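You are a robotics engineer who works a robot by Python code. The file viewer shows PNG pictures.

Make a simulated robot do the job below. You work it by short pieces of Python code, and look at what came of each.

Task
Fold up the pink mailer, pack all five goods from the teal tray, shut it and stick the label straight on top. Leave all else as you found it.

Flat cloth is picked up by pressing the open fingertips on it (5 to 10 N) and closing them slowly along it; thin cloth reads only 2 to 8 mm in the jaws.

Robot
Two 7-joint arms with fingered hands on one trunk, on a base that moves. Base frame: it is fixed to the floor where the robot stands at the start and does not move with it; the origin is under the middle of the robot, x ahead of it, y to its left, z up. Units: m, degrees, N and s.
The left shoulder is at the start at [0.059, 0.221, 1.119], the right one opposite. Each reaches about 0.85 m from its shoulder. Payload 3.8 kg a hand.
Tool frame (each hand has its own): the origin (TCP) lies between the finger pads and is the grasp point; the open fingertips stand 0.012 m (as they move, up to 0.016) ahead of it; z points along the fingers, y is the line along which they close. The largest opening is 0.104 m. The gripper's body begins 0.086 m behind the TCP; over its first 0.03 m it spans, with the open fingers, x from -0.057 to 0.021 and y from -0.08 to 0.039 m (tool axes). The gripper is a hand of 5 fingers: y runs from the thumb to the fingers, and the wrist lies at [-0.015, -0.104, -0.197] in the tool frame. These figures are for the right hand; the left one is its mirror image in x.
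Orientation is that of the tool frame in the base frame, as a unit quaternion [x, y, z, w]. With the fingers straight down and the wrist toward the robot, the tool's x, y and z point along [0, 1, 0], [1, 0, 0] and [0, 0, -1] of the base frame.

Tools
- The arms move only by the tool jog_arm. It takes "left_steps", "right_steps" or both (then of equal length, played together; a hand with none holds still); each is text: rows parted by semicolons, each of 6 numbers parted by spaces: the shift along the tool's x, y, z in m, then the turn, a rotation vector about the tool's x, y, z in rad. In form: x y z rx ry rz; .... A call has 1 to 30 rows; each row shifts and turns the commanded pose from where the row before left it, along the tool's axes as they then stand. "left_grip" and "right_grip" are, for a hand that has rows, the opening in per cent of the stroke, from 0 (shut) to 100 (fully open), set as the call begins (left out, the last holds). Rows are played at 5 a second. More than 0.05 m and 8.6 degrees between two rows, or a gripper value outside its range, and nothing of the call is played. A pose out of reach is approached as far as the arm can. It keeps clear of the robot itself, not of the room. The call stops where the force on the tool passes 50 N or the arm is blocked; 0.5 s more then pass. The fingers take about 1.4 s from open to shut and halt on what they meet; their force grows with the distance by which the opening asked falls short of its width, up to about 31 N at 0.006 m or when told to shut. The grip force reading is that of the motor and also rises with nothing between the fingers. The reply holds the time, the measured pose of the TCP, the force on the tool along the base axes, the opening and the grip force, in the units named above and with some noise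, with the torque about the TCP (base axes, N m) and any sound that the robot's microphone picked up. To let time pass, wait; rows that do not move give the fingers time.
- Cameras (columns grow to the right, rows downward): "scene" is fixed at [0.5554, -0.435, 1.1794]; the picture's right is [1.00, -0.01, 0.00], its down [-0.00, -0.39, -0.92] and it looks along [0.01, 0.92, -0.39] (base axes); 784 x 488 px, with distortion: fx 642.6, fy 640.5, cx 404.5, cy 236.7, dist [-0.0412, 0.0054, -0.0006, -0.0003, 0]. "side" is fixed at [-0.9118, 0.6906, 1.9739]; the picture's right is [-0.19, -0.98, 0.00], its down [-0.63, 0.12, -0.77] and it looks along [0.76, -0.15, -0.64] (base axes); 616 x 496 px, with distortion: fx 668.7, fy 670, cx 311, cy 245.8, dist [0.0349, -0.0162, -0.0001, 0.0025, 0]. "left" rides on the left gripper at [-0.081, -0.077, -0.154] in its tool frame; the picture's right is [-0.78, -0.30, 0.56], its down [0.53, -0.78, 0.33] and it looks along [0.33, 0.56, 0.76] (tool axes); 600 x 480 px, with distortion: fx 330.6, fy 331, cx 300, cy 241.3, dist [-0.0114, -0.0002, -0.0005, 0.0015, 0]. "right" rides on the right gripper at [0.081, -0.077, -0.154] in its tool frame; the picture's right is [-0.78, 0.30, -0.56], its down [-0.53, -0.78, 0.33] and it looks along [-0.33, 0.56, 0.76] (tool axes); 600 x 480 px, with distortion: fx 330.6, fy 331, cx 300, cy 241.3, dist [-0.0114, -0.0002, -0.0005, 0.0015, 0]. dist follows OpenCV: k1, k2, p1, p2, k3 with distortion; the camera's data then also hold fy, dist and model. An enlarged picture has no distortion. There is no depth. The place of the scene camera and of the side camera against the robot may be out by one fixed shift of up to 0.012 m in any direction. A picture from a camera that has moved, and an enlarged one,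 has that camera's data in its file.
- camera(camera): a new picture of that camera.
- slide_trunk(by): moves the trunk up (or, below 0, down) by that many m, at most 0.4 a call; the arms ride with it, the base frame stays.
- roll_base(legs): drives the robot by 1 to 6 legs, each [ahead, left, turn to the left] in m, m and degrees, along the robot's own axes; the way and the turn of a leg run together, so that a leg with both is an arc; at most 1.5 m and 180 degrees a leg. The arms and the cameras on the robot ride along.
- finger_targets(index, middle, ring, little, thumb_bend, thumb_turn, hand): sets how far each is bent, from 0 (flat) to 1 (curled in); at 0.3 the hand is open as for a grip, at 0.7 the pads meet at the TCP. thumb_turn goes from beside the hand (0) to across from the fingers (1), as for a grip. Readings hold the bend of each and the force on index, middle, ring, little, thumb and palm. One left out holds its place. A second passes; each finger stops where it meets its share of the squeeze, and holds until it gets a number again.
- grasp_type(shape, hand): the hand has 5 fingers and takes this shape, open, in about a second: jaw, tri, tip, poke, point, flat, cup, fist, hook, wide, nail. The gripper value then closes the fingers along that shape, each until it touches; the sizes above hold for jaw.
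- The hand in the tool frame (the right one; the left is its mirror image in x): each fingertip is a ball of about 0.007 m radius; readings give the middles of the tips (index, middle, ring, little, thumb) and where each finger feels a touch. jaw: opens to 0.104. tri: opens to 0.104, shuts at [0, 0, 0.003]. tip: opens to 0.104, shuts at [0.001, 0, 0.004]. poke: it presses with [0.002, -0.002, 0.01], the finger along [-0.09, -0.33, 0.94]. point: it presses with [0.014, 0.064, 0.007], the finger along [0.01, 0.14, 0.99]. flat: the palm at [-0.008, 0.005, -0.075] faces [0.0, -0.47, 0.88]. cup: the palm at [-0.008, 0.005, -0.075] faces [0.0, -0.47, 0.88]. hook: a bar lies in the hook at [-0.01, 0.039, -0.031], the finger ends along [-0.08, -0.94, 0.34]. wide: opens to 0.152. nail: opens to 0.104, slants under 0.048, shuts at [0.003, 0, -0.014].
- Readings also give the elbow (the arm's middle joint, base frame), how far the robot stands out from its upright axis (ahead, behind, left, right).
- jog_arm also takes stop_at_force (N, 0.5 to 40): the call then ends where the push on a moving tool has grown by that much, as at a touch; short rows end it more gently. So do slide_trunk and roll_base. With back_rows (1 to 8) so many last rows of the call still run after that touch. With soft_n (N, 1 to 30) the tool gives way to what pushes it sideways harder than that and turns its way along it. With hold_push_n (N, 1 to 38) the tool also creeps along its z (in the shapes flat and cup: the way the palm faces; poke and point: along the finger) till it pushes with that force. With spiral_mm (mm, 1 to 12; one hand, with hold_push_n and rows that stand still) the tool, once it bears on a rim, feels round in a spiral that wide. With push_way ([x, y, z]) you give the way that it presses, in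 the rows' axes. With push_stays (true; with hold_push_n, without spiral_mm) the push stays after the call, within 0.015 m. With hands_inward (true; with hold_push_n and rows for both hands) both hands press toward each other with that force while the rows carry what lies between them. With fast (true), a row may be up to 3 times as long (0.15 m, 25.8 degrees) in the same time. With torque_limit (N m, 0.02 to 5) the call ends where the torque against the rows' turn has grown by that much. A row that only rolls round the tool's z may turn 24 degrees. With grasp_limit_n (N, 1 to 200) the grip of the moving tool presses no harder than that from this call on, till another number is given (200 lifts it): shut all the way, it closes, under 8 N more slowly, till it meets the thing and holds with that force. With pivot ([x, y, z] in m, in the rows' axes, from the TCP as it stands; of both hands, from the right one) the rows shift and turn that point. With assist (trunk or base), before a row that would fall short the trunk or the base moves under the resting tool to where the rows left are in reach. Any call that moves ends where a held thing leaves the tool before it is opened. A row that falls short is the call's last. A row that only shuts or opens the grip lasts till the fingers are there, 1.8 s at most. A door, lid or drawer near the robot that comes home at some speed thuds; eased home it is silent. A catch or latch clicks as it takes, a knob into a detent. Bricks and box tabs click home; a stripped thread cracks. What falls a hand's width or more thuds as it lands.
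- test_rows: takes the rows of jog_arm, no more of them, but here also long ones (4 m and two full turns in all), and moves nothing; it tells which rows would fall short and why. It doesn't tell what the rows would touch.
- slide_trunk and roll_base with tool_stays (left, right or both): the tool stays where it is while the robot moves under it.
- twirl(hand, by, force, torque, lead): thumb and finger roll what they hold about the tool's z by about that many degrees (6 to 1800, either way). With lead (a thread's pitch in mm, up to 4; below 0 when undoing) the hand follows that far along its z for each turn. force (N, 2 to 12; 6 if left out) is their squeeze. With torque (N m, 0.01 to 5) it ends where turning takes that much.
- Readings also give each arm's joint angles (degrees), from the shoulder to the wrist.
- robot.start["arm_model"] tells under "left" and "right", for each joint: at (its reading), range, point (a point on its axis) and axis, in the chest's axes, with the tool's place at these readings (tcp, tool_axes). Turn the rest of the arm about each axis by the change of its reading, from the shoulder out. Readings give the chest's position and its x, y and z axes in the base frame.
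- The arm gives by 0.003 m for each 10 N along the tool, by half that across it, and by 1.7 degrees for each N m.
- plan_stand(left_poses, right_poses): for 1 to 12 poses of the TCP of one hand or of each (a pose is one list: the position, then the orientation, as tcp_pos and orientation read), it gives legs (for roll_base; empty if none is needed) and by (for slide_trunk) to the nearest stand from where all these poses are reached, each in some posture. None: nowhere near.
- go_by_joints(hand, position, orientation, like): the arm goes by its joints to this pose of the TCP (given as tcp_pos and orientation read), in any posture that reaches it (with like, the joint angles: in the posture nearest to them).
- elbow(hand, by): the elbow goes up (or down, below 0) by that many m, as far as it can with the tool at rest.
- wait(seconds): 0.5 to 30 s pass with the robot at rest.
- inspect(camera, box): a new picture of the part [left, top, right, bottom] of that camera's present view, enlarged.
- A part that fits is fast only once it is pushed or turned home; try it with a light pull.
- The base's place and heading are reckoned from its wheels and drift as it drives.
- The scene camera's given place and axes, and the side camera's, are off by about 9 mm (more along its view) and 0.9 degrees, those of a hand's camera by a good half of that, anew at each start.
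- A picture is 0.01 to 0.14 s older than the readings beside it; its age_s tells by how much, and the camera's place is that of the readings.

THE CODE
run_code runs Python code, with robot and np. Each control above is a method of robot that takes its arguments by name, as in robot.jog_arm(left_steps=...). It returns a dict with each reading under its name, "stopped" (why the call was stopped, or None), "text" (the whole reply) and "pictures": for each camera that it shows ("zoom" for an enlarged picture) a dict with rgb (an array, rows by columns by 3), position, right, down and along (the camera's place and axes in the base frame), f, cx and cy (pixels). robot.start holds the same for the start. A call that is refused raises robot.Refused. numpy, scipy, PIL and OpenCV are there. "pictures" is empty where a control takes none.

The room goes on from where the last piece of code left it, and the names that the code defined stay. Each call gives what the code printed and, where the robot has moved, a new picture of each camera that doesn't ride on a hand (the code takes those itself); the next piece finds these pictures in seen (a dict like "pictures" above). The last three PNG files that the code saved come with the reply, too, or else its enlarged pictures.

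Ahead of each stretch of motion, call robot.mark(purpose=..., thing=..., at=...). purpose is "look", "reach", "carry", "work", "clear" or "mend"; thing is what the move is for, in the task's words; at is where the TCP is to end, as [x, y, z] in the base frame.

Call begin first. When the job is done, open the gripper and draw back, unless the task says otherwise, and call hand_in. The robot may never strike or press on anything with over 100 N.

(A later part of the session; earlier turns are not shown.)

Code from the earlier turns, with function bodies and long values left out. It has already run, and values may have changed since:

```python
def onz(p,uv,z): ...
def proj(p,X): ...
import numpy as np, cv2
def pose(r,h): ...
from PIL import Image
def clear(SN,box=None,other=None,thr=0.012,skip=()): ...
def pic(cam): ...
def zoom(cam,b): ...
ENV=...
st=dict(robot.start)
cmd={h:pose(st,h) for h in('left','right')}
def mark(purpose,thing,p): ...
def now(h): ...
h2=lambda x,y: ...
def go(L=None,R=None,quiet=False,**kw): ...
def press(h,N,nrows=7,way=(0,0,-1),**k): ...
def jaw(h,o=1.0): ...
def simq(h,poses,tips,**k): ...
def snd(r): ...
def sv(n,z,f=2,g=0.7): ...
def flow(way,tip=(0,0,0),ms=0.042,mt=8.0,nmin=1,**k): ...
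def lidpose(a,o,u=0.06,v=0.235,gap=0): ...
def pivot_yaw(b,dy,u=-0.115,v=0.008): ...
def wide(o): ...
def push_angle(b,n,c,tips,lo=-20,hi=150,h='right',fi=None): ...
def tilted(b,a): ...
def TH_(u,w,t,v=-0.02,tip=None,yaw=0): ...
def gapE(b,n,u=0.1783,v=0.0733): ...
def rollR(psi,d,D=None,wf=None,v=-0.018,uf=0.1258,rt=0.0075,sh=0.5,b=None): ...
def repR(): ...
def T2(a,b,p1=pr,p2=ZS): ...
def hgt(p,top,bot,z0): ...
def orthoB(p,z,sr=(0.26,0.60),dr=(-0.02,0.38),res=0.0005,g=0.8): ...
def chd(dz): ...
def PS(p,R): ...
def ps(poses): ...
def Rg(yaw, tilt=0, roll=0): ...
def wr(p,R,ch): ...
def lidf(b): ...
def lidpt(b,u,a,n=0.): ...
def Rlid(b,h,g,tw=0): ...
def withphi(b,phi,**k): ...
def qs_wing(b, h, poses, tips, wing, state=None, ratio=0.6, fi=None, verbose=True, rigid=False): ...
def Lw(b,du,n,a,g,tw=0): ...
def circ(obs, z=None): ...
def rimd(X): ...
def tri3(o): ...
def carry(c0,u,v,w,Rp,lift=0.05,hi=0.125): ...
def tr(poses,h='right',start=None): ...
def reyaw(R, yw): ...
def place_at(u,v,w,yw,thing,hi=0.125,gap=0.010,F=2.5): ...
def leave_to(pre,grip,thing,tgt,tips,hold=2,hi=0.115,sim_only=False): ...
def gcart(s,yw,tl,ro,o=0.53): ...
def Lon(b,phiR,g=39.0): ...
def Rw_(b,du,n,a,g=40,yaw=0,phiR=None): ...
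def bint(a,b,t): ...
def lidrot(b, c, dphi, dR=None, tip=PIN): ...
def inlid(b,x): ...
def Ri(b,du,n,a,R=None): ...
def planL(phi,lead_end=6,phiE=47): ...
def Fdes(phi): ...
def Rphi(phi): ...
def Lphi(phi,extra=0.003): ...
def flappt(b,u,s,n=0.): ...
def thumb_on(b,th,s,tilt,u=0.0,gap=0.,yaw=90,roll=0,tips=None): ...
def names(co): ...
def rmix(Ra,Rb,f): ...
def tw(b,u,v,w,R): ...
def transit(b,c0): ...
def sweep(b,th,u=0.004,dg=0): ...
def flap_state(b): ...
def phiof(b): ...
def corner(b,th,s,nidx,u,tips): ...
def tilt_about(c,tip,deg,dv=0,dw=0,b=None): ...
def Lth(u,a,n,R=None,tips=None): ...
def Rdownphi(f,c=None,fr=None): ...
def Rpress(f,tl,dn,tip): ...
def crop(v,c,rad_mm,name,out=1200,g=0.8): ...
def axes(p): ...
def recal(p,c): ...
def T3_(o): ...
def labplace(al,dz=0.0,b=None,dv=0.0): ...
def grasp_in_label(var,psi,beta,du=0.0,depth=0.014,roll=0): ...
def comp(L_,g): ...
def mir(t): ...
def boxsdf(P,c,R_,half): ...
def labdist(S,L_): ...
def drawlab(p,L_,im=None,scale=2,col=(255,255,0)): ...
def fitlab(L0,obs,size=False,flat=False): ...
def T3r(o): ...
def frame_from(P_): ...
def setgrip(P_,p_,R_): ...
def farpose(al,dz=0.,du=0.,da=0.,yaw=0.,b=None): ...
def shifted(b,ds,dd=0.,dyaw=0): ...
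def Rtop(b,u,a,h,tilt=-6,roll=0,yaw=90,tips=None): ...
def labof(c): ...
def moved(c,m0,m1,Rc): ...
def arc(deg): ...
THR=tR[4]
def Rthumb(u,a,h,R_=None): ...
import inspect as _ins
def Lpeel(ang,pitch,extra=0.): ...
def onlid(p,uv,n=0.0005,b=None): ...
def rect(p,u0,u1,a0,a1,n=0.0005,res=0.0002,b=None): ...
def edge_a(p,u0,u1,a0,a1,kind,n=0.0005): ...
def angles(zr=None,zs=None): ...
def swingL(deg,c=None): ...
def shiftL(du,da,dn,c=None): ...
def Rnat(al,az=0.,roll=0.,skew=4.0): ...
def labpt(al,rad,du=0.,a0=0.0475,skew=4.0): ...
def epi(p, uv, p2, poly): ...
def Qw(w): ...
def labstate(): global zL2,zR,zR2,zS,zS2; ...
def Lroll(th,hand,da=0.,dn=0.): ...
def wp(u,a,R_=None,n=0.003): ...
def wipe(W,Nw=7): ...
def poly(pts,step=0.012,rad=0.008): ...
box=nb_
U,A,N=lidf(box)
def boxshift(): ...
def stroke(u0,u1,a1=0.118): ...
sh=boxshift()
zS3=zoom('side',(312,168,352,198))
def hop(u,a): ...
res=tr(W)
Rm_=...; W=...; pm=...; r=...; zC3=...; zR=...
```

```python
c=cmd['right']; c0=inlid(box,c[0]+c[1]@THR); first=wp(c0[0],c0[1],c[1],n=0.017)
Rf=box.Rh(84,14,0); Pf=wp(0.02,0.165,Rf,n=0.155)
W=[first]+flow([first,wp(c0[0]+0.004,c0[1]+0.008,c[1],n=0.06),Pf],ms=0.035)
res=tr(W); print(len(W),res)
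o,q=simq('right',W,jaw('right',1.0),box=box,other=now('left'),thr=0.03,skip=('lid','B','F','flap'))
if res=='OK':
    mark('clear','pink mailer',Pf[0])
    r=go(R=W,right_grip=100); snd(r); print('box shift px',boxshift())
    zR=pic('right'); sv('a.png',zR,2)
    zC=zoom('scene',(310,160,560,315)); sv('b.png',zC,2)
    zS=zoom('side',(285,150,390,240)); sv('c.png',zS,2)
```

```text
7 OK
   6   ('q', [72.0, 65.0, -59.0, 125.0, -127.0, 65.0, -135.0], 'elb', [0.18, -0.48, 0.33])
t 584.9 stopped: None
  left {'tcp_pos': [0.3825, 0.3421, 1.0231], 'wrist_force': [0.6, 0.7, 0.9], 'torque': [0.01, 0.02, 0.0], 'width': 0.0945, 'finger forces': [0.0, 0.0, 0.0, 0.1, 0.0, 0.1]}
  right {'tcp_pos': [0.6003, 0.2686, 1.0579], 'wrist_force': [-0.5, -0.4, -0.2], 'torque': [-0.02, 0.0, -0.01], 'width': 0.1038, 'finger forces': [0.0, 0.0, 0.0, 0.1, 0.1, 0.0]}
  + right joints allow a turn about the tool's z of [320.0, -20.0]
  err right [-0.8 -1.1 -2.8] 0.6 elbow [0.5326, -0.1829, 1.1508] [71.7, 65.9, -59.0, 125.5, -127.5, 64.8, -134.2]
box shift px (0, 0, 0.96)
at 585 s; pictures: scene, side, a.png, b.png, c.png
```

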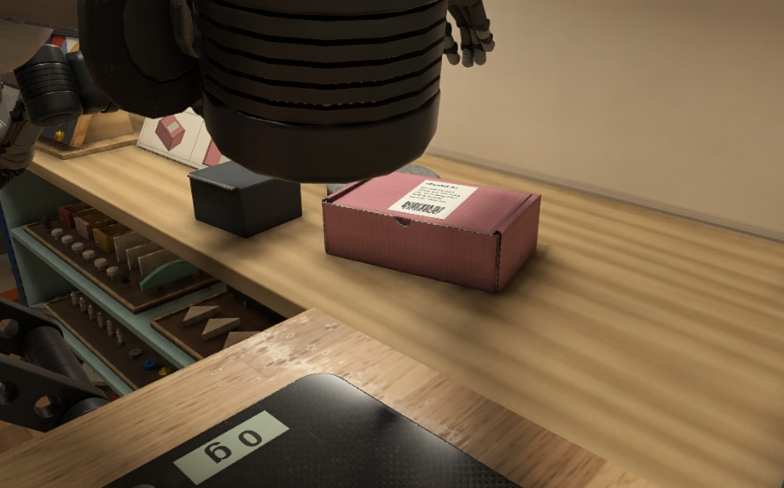

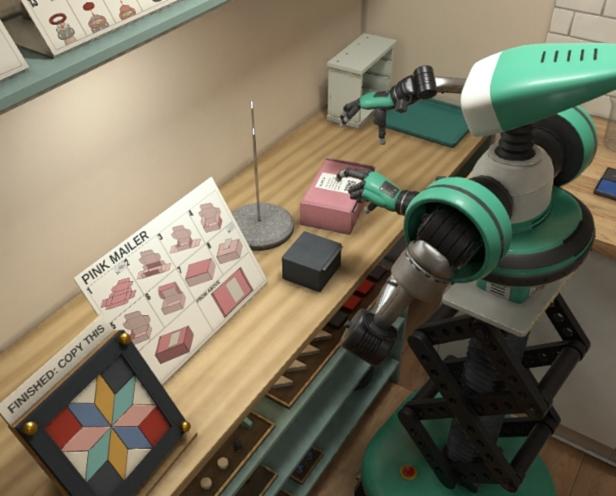

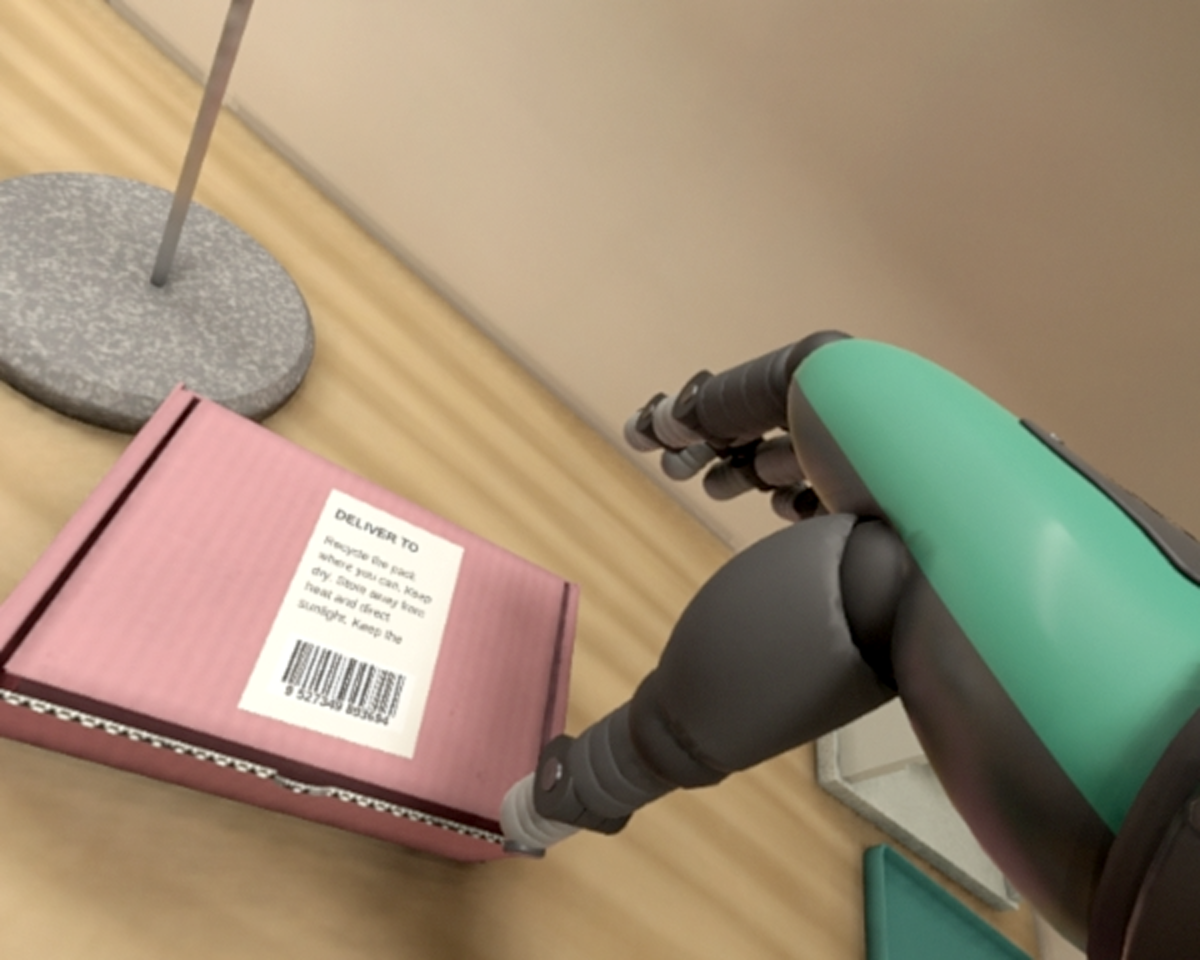

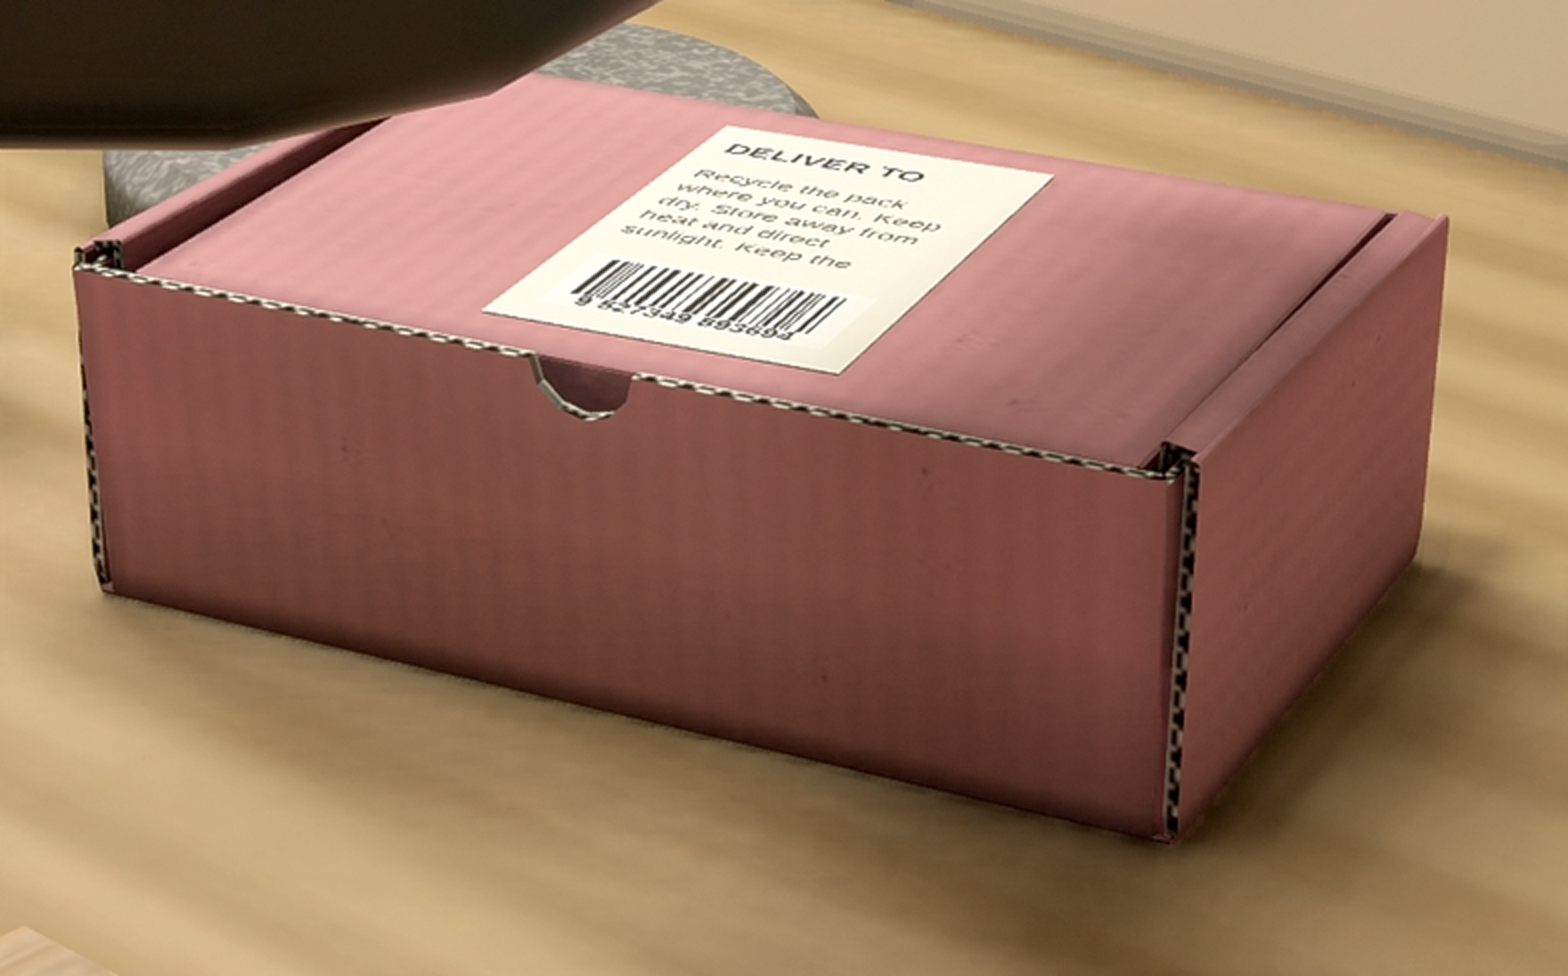

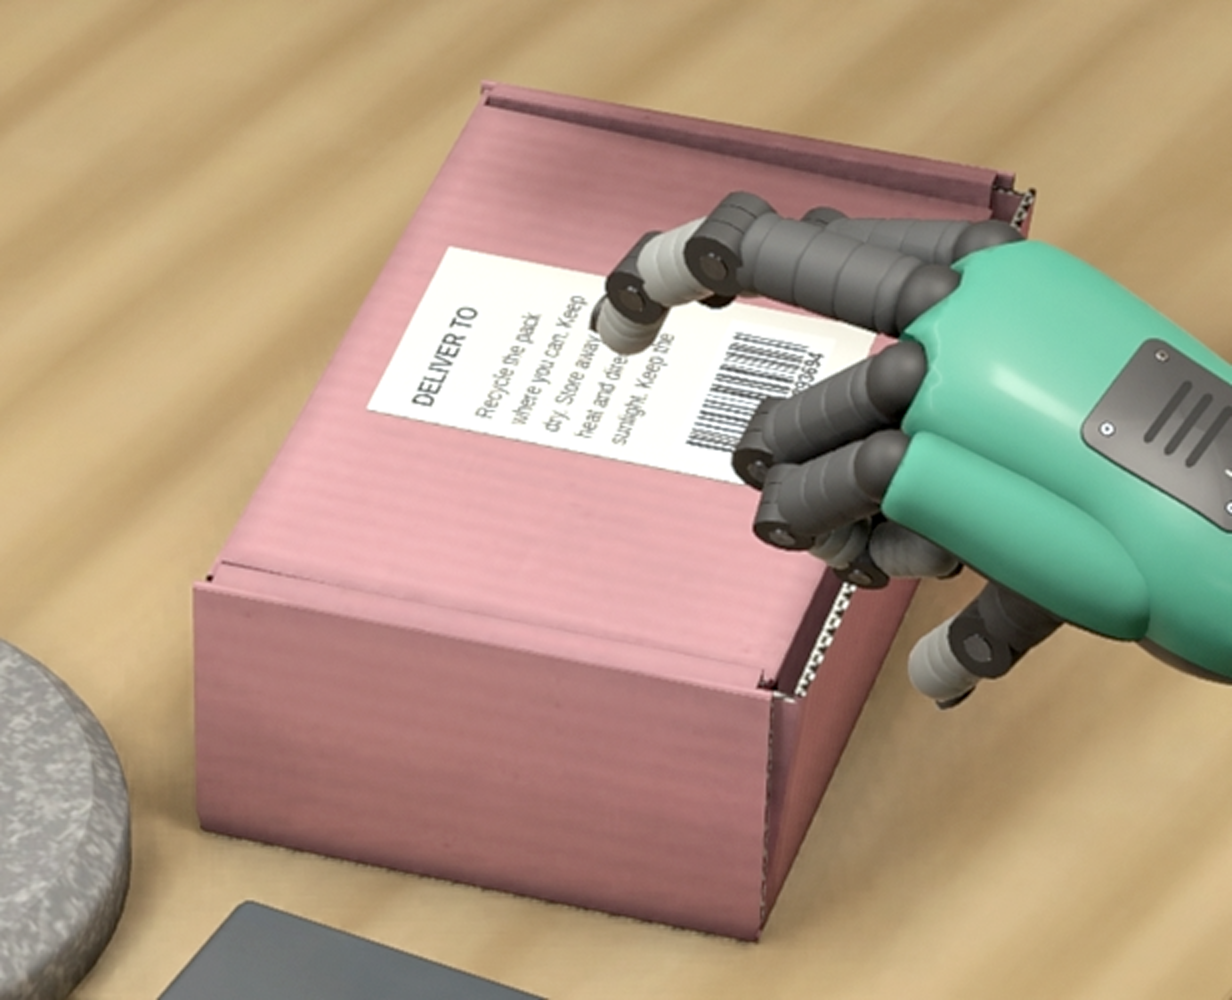

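```python
zR2=zoom('right',(0,180,300,440))
im,us,as_=rect(zR2,-0.13,0.13,-0.018,0.16,res=0.00025); Image.fromarray(im.clip(0,255).astype(np.uint8)).save('a.png')
for nm,zz in (('R',zR2),('side',zS),('scene',zC)):
    try:
        b_=edge_a(zz,-0.06,0.07,-0.012,0.003,'back',-0.001); l_=edge_a(zz,-0.030,0.033,0.003,0.018,'label'); print(nm,b_,l_,round(l_[0]-b_[0],2))
    except Exception as e: print(nm,e)
q=onlid(zC,[h2(726,125),h2(1054,175),h2(838,374),h2(481,311)])*1000; print(q.round(1)); print('sides',np.degrees(np.arctan2(q[3,0]-q[0,0],q[3,1]-q[0,1])).round(1),np.degrees(np.arctan2(q[2,0]-q[1,0],q[2,1]-q[1,1])).round(1))
s0=robot.start['pictures']
n1=robot.camera(camera='side')['pictures']['side']['rgb']; n2=robot.camera(camera='scene')['pictures']['scene']['rgb']
Image.fromarray(np.hstack([s0['side']['rgb'],n1]).astype(np.uint8)).save('b.png')
Image.fromarray(np.hstack([s0['scene']['rgb'],n2]).astype(np.uint8)).save('c.png')
for h in ('left','right'):
    p,R=pose(st,h); print(h,[ (box.inv(p+R@np.array(t))[0]*1000).round(0).tolist() for t in st[h+'_fingertips']])
```

```text
R (0.34, -5.3, 0.1) (-1.28, 8.9, 0.07) -1.62
side (-0.01, -2.3, 0.1) (-1.56, 12.1, 0.07) -1.55
scene (0.24, -3.8, 0.23) (-1.38, 10.1, 0.08) -1.62
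[[-36.4  11.2   0.5]
 [ 40.    9.6   0.5]
 [ 40.9 119.    0.5]
 [-35.8 121.    0.5]]
sides 0.3 0.5
left [[-190.0, -58.0, 238.0], [-206.0, -55.0, 235.0], [-241.0, -133.0, 224.0], [-253.0, -134.0, 225.0], [-201.0, -127.0, 156.0]]
right [[26.0, 5.0, 245.0], [43.0, 4.0, 244.0], [59.0, 2.0, 247.0], [74.0, -10.0, 264.0], [19.0, -110.0, 217.0]]
at 585 s; pictures: a.png, b.png, c.png
```

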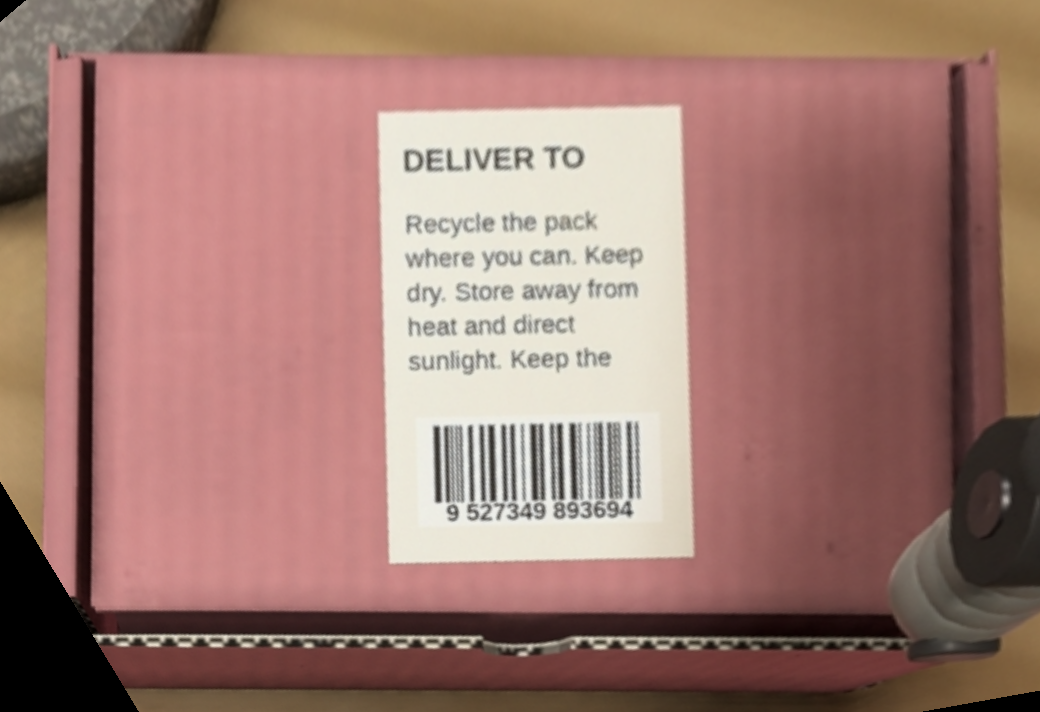

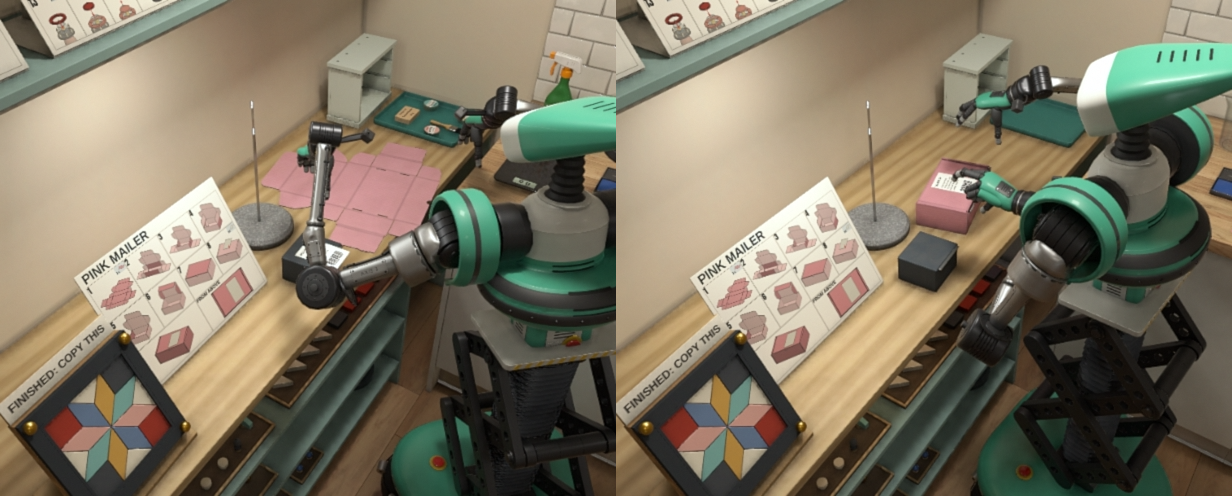

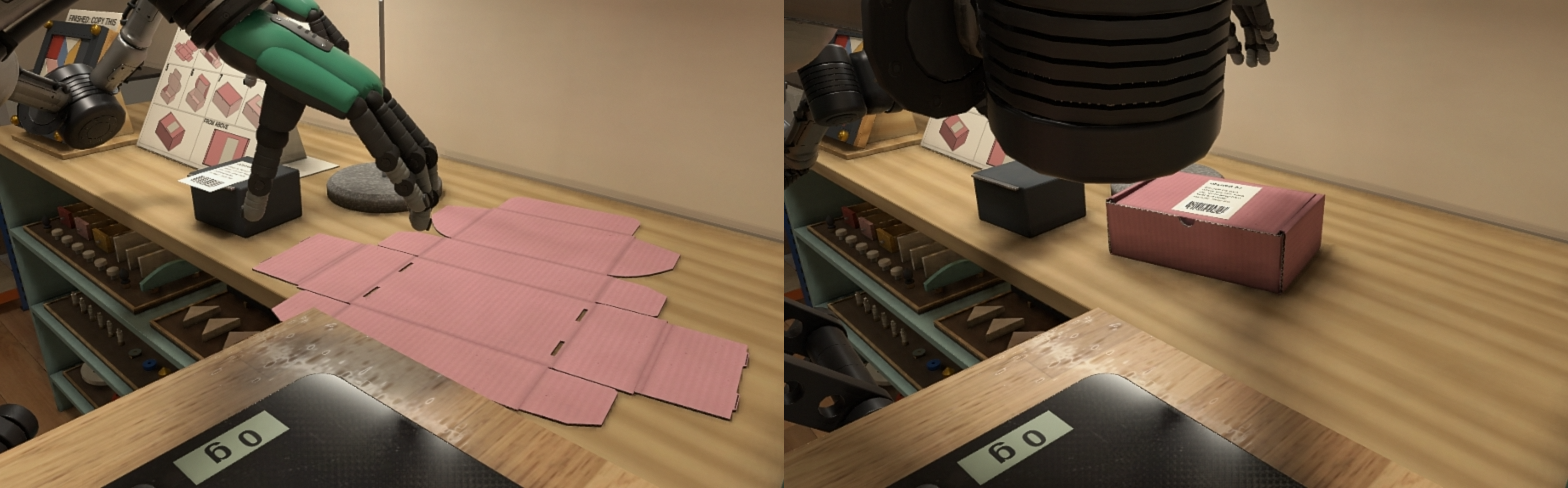

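```python
ps=pic('side')
for zz in (0.91,1.0,1.1,1.15): print(zz,onz(ps,np.array([[563.,100.],[568,60]]),zz).round(3).tolist())
z5=zoom('side',(496,20,616,130)); sv('a.png',z5,1,1.0)
Image.fromarray(np.array(s0['side']['rgb'])[20:130,496:616].astype(np.uint8)).resize((616,565),Image.BICUBIC).save('b.png')
B0=onz(ps,np.array([[563.,90.]]),1.05)[0]
for cam in ('left','right','scene'):
    p=pic(cam); print(cam,np.array(proj(p,B0)).round(0),round(float((B0-p['position'])@p['along']),2))
# pictures kept from earlier in the run
import glob,os; print(sorted((os.path.basename(f)) for f in glob.glob('*.png'))[:60])
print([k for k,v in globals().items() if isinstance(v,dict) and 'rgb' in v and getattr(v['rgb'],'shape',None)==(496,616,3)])
```

```text
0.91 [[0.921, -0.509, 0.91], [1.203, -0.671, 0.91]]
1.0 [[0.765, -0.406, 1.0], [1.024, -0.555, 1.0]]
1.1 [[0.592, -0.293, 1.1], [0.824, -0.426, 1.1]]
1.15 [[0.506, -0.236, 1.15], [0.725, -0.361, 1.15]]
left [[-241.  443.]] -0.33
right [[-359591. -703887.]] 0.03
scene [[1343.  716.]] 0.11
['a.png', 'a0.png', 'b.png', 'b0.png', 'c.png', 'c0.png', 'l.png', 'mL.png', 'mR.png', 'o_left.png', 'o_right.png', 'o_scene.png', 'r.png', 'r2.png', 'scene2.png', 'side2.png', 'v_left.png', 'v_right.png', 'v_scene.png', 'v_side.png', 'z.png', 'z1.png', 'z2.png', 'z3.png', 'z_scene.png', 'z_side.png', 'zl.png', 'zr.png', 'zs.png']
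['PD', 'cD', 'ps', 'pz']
at 585 s; pictures: a.png, b.png
```

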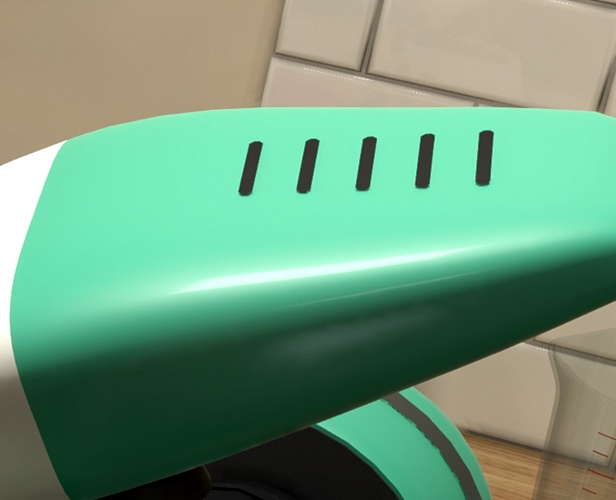

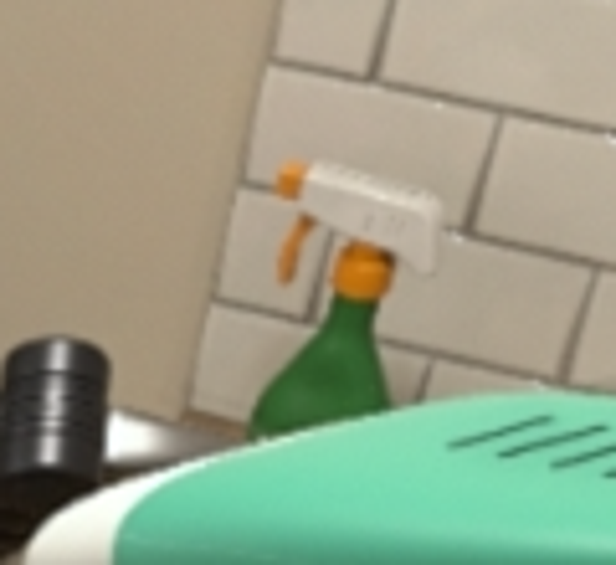

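```python
B0=np.array([0.75,-0.39,1.0])
found=[]
def scan(name,v,depth=0):
    if isinstance(v,dict) and 'rgb' in v and 'position' in v:
        try:
            d=(B0-np.array(v['position']))@np.array(v['along']); uv=np.array(proj(v,B0)).ravel(); H,W_2=v['rgb'].shape[:2]
            ang=np.degrees(np.arccos(d/np.linalg.norm(B0-np.array(v['position']))))
            if d>0 and ang<55 and -20<uv[0]<W_2+20 and -20<uv[1]<H+20: found.append((name,v,uv.round(0)))
        except Exception as e: pass
    elif depth<2 and isinstance(v,dict):
        for k,x in list(v.items()): scan(name+'.'+str(k),x,depth+1)
    elif depth<2 and isinstance(v,(list,tuple)) and len(v)<50:
        for k,x in enumerate(v): scan(name+'.'+str(k),x,depth+1)
for k,v in list(globals().items()):
    if k not in('found','__builtins__'): scan(k,v)
print([(n,uv.tolist(),np.round(v['position'],2).tolist()) for n,v,uv in found])
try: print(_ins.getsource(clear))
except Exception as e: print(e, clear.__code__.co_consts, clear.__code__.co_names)
tiles=[]
for n,v,uv in found[:12]:
    tiles.append(np.array(Image.fromarray(np.array(v['rgb']).astype(np.uint8)).resize((400,320))))
while len(tiles)%4: tiles.append(np.zeros((320,400,3),np.uint8))
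if tiles: Image.fromarray(np.vstack([np.hstack(tiles[i:i+4]) for i in range(0,len(tiles),4)])).save('a.png')
```

```text
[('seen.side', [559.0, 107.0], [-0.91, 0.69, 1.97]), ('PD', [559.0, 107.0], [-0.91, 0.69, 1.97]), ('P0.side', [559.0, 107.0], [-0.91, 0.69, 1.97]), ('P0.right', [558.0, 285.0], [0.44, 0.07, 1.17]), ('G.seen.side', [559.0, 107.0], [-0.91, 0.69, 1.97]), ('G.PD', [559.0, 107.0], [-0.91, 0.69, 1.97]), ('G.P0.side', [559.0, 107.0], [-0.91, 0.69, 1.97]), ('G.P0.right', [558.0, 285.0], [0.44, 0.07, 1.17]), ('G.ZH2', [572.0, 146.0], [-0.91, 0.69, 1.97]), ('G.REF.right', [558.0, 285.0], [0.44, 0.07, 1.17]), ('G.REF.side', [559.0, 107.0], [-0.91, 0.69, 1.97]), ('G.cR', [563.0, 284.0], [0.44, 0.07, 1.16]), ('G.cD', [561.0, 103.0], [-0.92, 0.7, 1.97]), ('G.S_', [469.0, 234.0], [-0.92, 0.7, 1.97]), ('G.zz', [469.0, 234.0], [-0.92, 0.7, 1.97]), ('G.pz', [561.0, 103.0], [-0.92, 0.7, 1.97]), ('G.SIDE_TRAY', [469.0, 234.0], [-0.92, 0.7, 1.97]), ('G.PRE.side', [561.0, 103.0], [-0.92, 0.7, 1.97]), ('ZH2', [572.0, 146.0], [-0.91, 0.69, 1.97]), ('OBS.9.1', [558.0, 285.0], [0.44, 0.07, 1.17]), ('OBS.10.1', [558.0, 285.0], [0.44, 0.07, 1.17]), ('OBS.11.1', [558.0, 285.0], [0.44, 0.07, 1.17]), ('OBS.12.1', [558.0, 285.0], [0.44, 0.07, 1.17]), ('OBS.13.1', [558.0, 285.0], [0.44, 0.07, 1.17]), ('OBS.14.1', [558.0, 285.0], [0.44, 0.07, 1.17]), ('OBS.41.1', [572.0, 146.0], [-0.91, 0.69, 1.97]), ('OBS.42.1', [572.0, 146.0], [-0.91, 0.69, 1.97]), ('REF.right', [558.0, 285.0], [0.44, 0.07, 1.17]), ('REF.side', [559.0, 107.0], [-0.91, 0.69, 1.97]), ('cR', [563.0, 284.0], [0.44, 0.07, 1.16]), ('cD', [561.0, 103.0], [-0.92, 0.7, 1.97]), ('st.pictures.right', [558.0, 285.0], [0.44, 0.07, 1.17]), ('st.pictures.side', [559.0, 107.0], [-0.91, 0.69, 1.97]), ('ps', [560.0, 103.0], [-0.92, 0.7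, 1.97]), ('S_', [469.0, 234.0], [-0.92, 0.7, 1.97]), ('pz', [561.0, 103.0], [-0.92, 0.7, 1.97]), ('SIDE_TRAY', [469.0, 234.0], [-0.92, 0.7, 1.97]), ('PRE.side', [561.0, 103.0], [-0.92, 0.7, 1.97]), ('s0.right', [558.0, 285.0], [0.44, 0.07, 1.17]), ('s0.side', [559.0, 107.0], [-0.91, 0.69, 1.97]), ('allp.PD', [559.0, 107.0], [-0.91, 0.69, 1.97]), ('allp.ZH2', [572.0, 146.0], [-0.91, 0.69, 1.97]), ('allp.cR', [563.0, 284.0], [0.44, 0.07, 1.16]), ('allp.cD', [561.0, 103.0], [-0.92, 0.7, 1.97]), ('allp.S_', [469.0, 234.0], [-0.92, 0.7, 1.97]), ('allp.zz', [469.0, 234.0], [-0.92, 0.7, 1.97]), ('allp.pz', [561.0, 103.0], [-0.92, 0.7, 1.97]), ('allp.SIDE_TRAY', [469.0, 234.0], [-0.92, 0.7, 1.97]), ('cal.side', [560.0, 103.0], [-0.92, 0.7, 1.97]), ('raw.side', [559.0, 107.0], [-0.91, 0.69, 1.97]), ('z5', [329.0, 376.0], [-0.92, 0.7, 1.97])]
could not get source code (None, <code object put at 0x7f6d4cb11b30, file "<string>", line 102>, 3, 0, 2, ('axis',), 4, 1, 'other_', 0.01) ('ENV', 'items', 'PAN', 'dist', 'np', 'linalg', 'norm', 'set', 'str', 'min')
at 585 s; pictures: a.png
```

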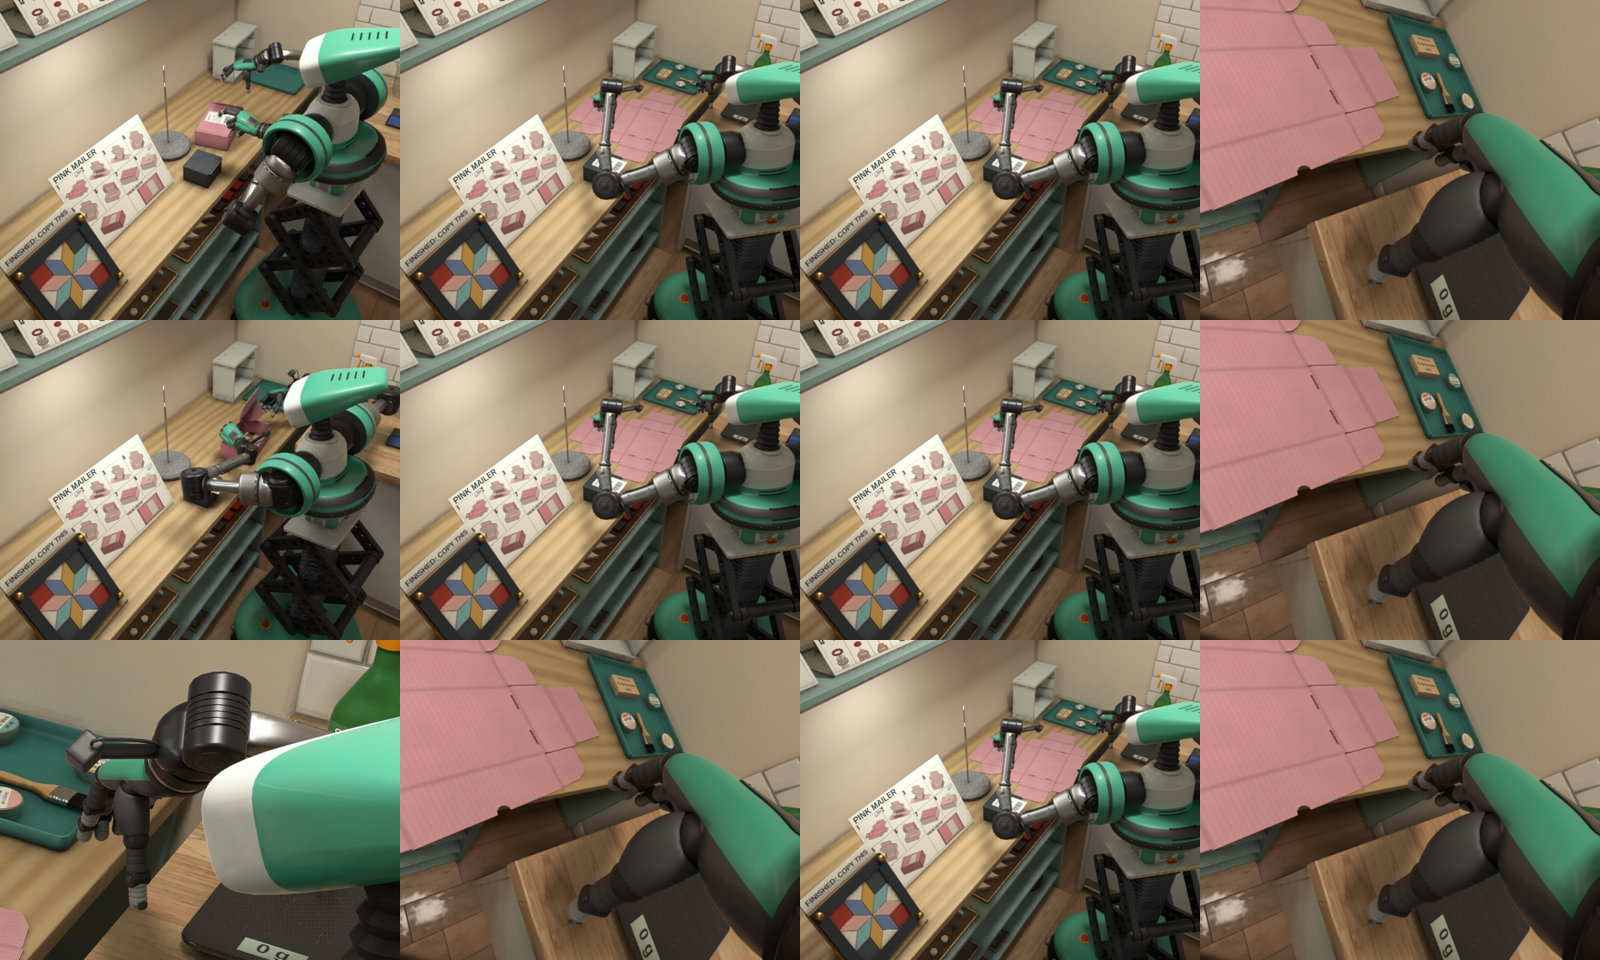

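```python
print(list(ENV.keys()))
D={n:v for n,v,uv in found}
names=['s0.side','G.seen.side','cD','pz','PRE.side','SIDE_TRAY']
t=[]
for n in names:
    a=np.array(D[n]['rgb']).astype(np.uint8)
    t.append(np.array(Image.fromarray(a[10:260,300:616] if n!='SIDE_TRAY' else a).resize((506,400))))
Image.fromarray(np.vstack([np.hstack(t[:3]),np.hstack(t[3:])])).save('a.png')
```

```text
['bench', 'counter', 'scale', 'wall', 'wall2', 'pole', 'polebase', 'disp', 'shelf', 'tray']
at 585 s; pictures: a.png
```

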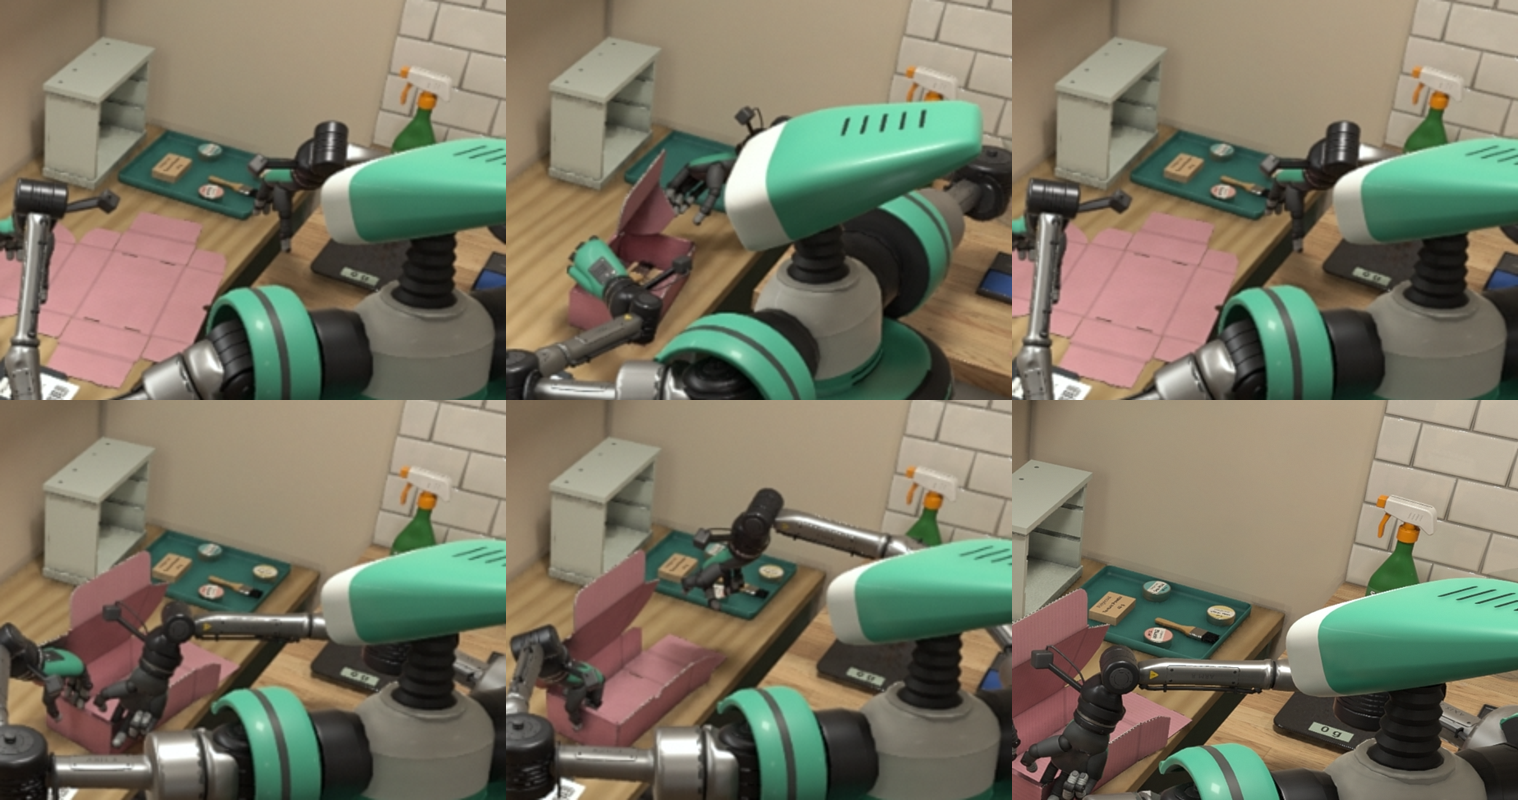

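Request:
hand_in()

```text
Handed in.
```

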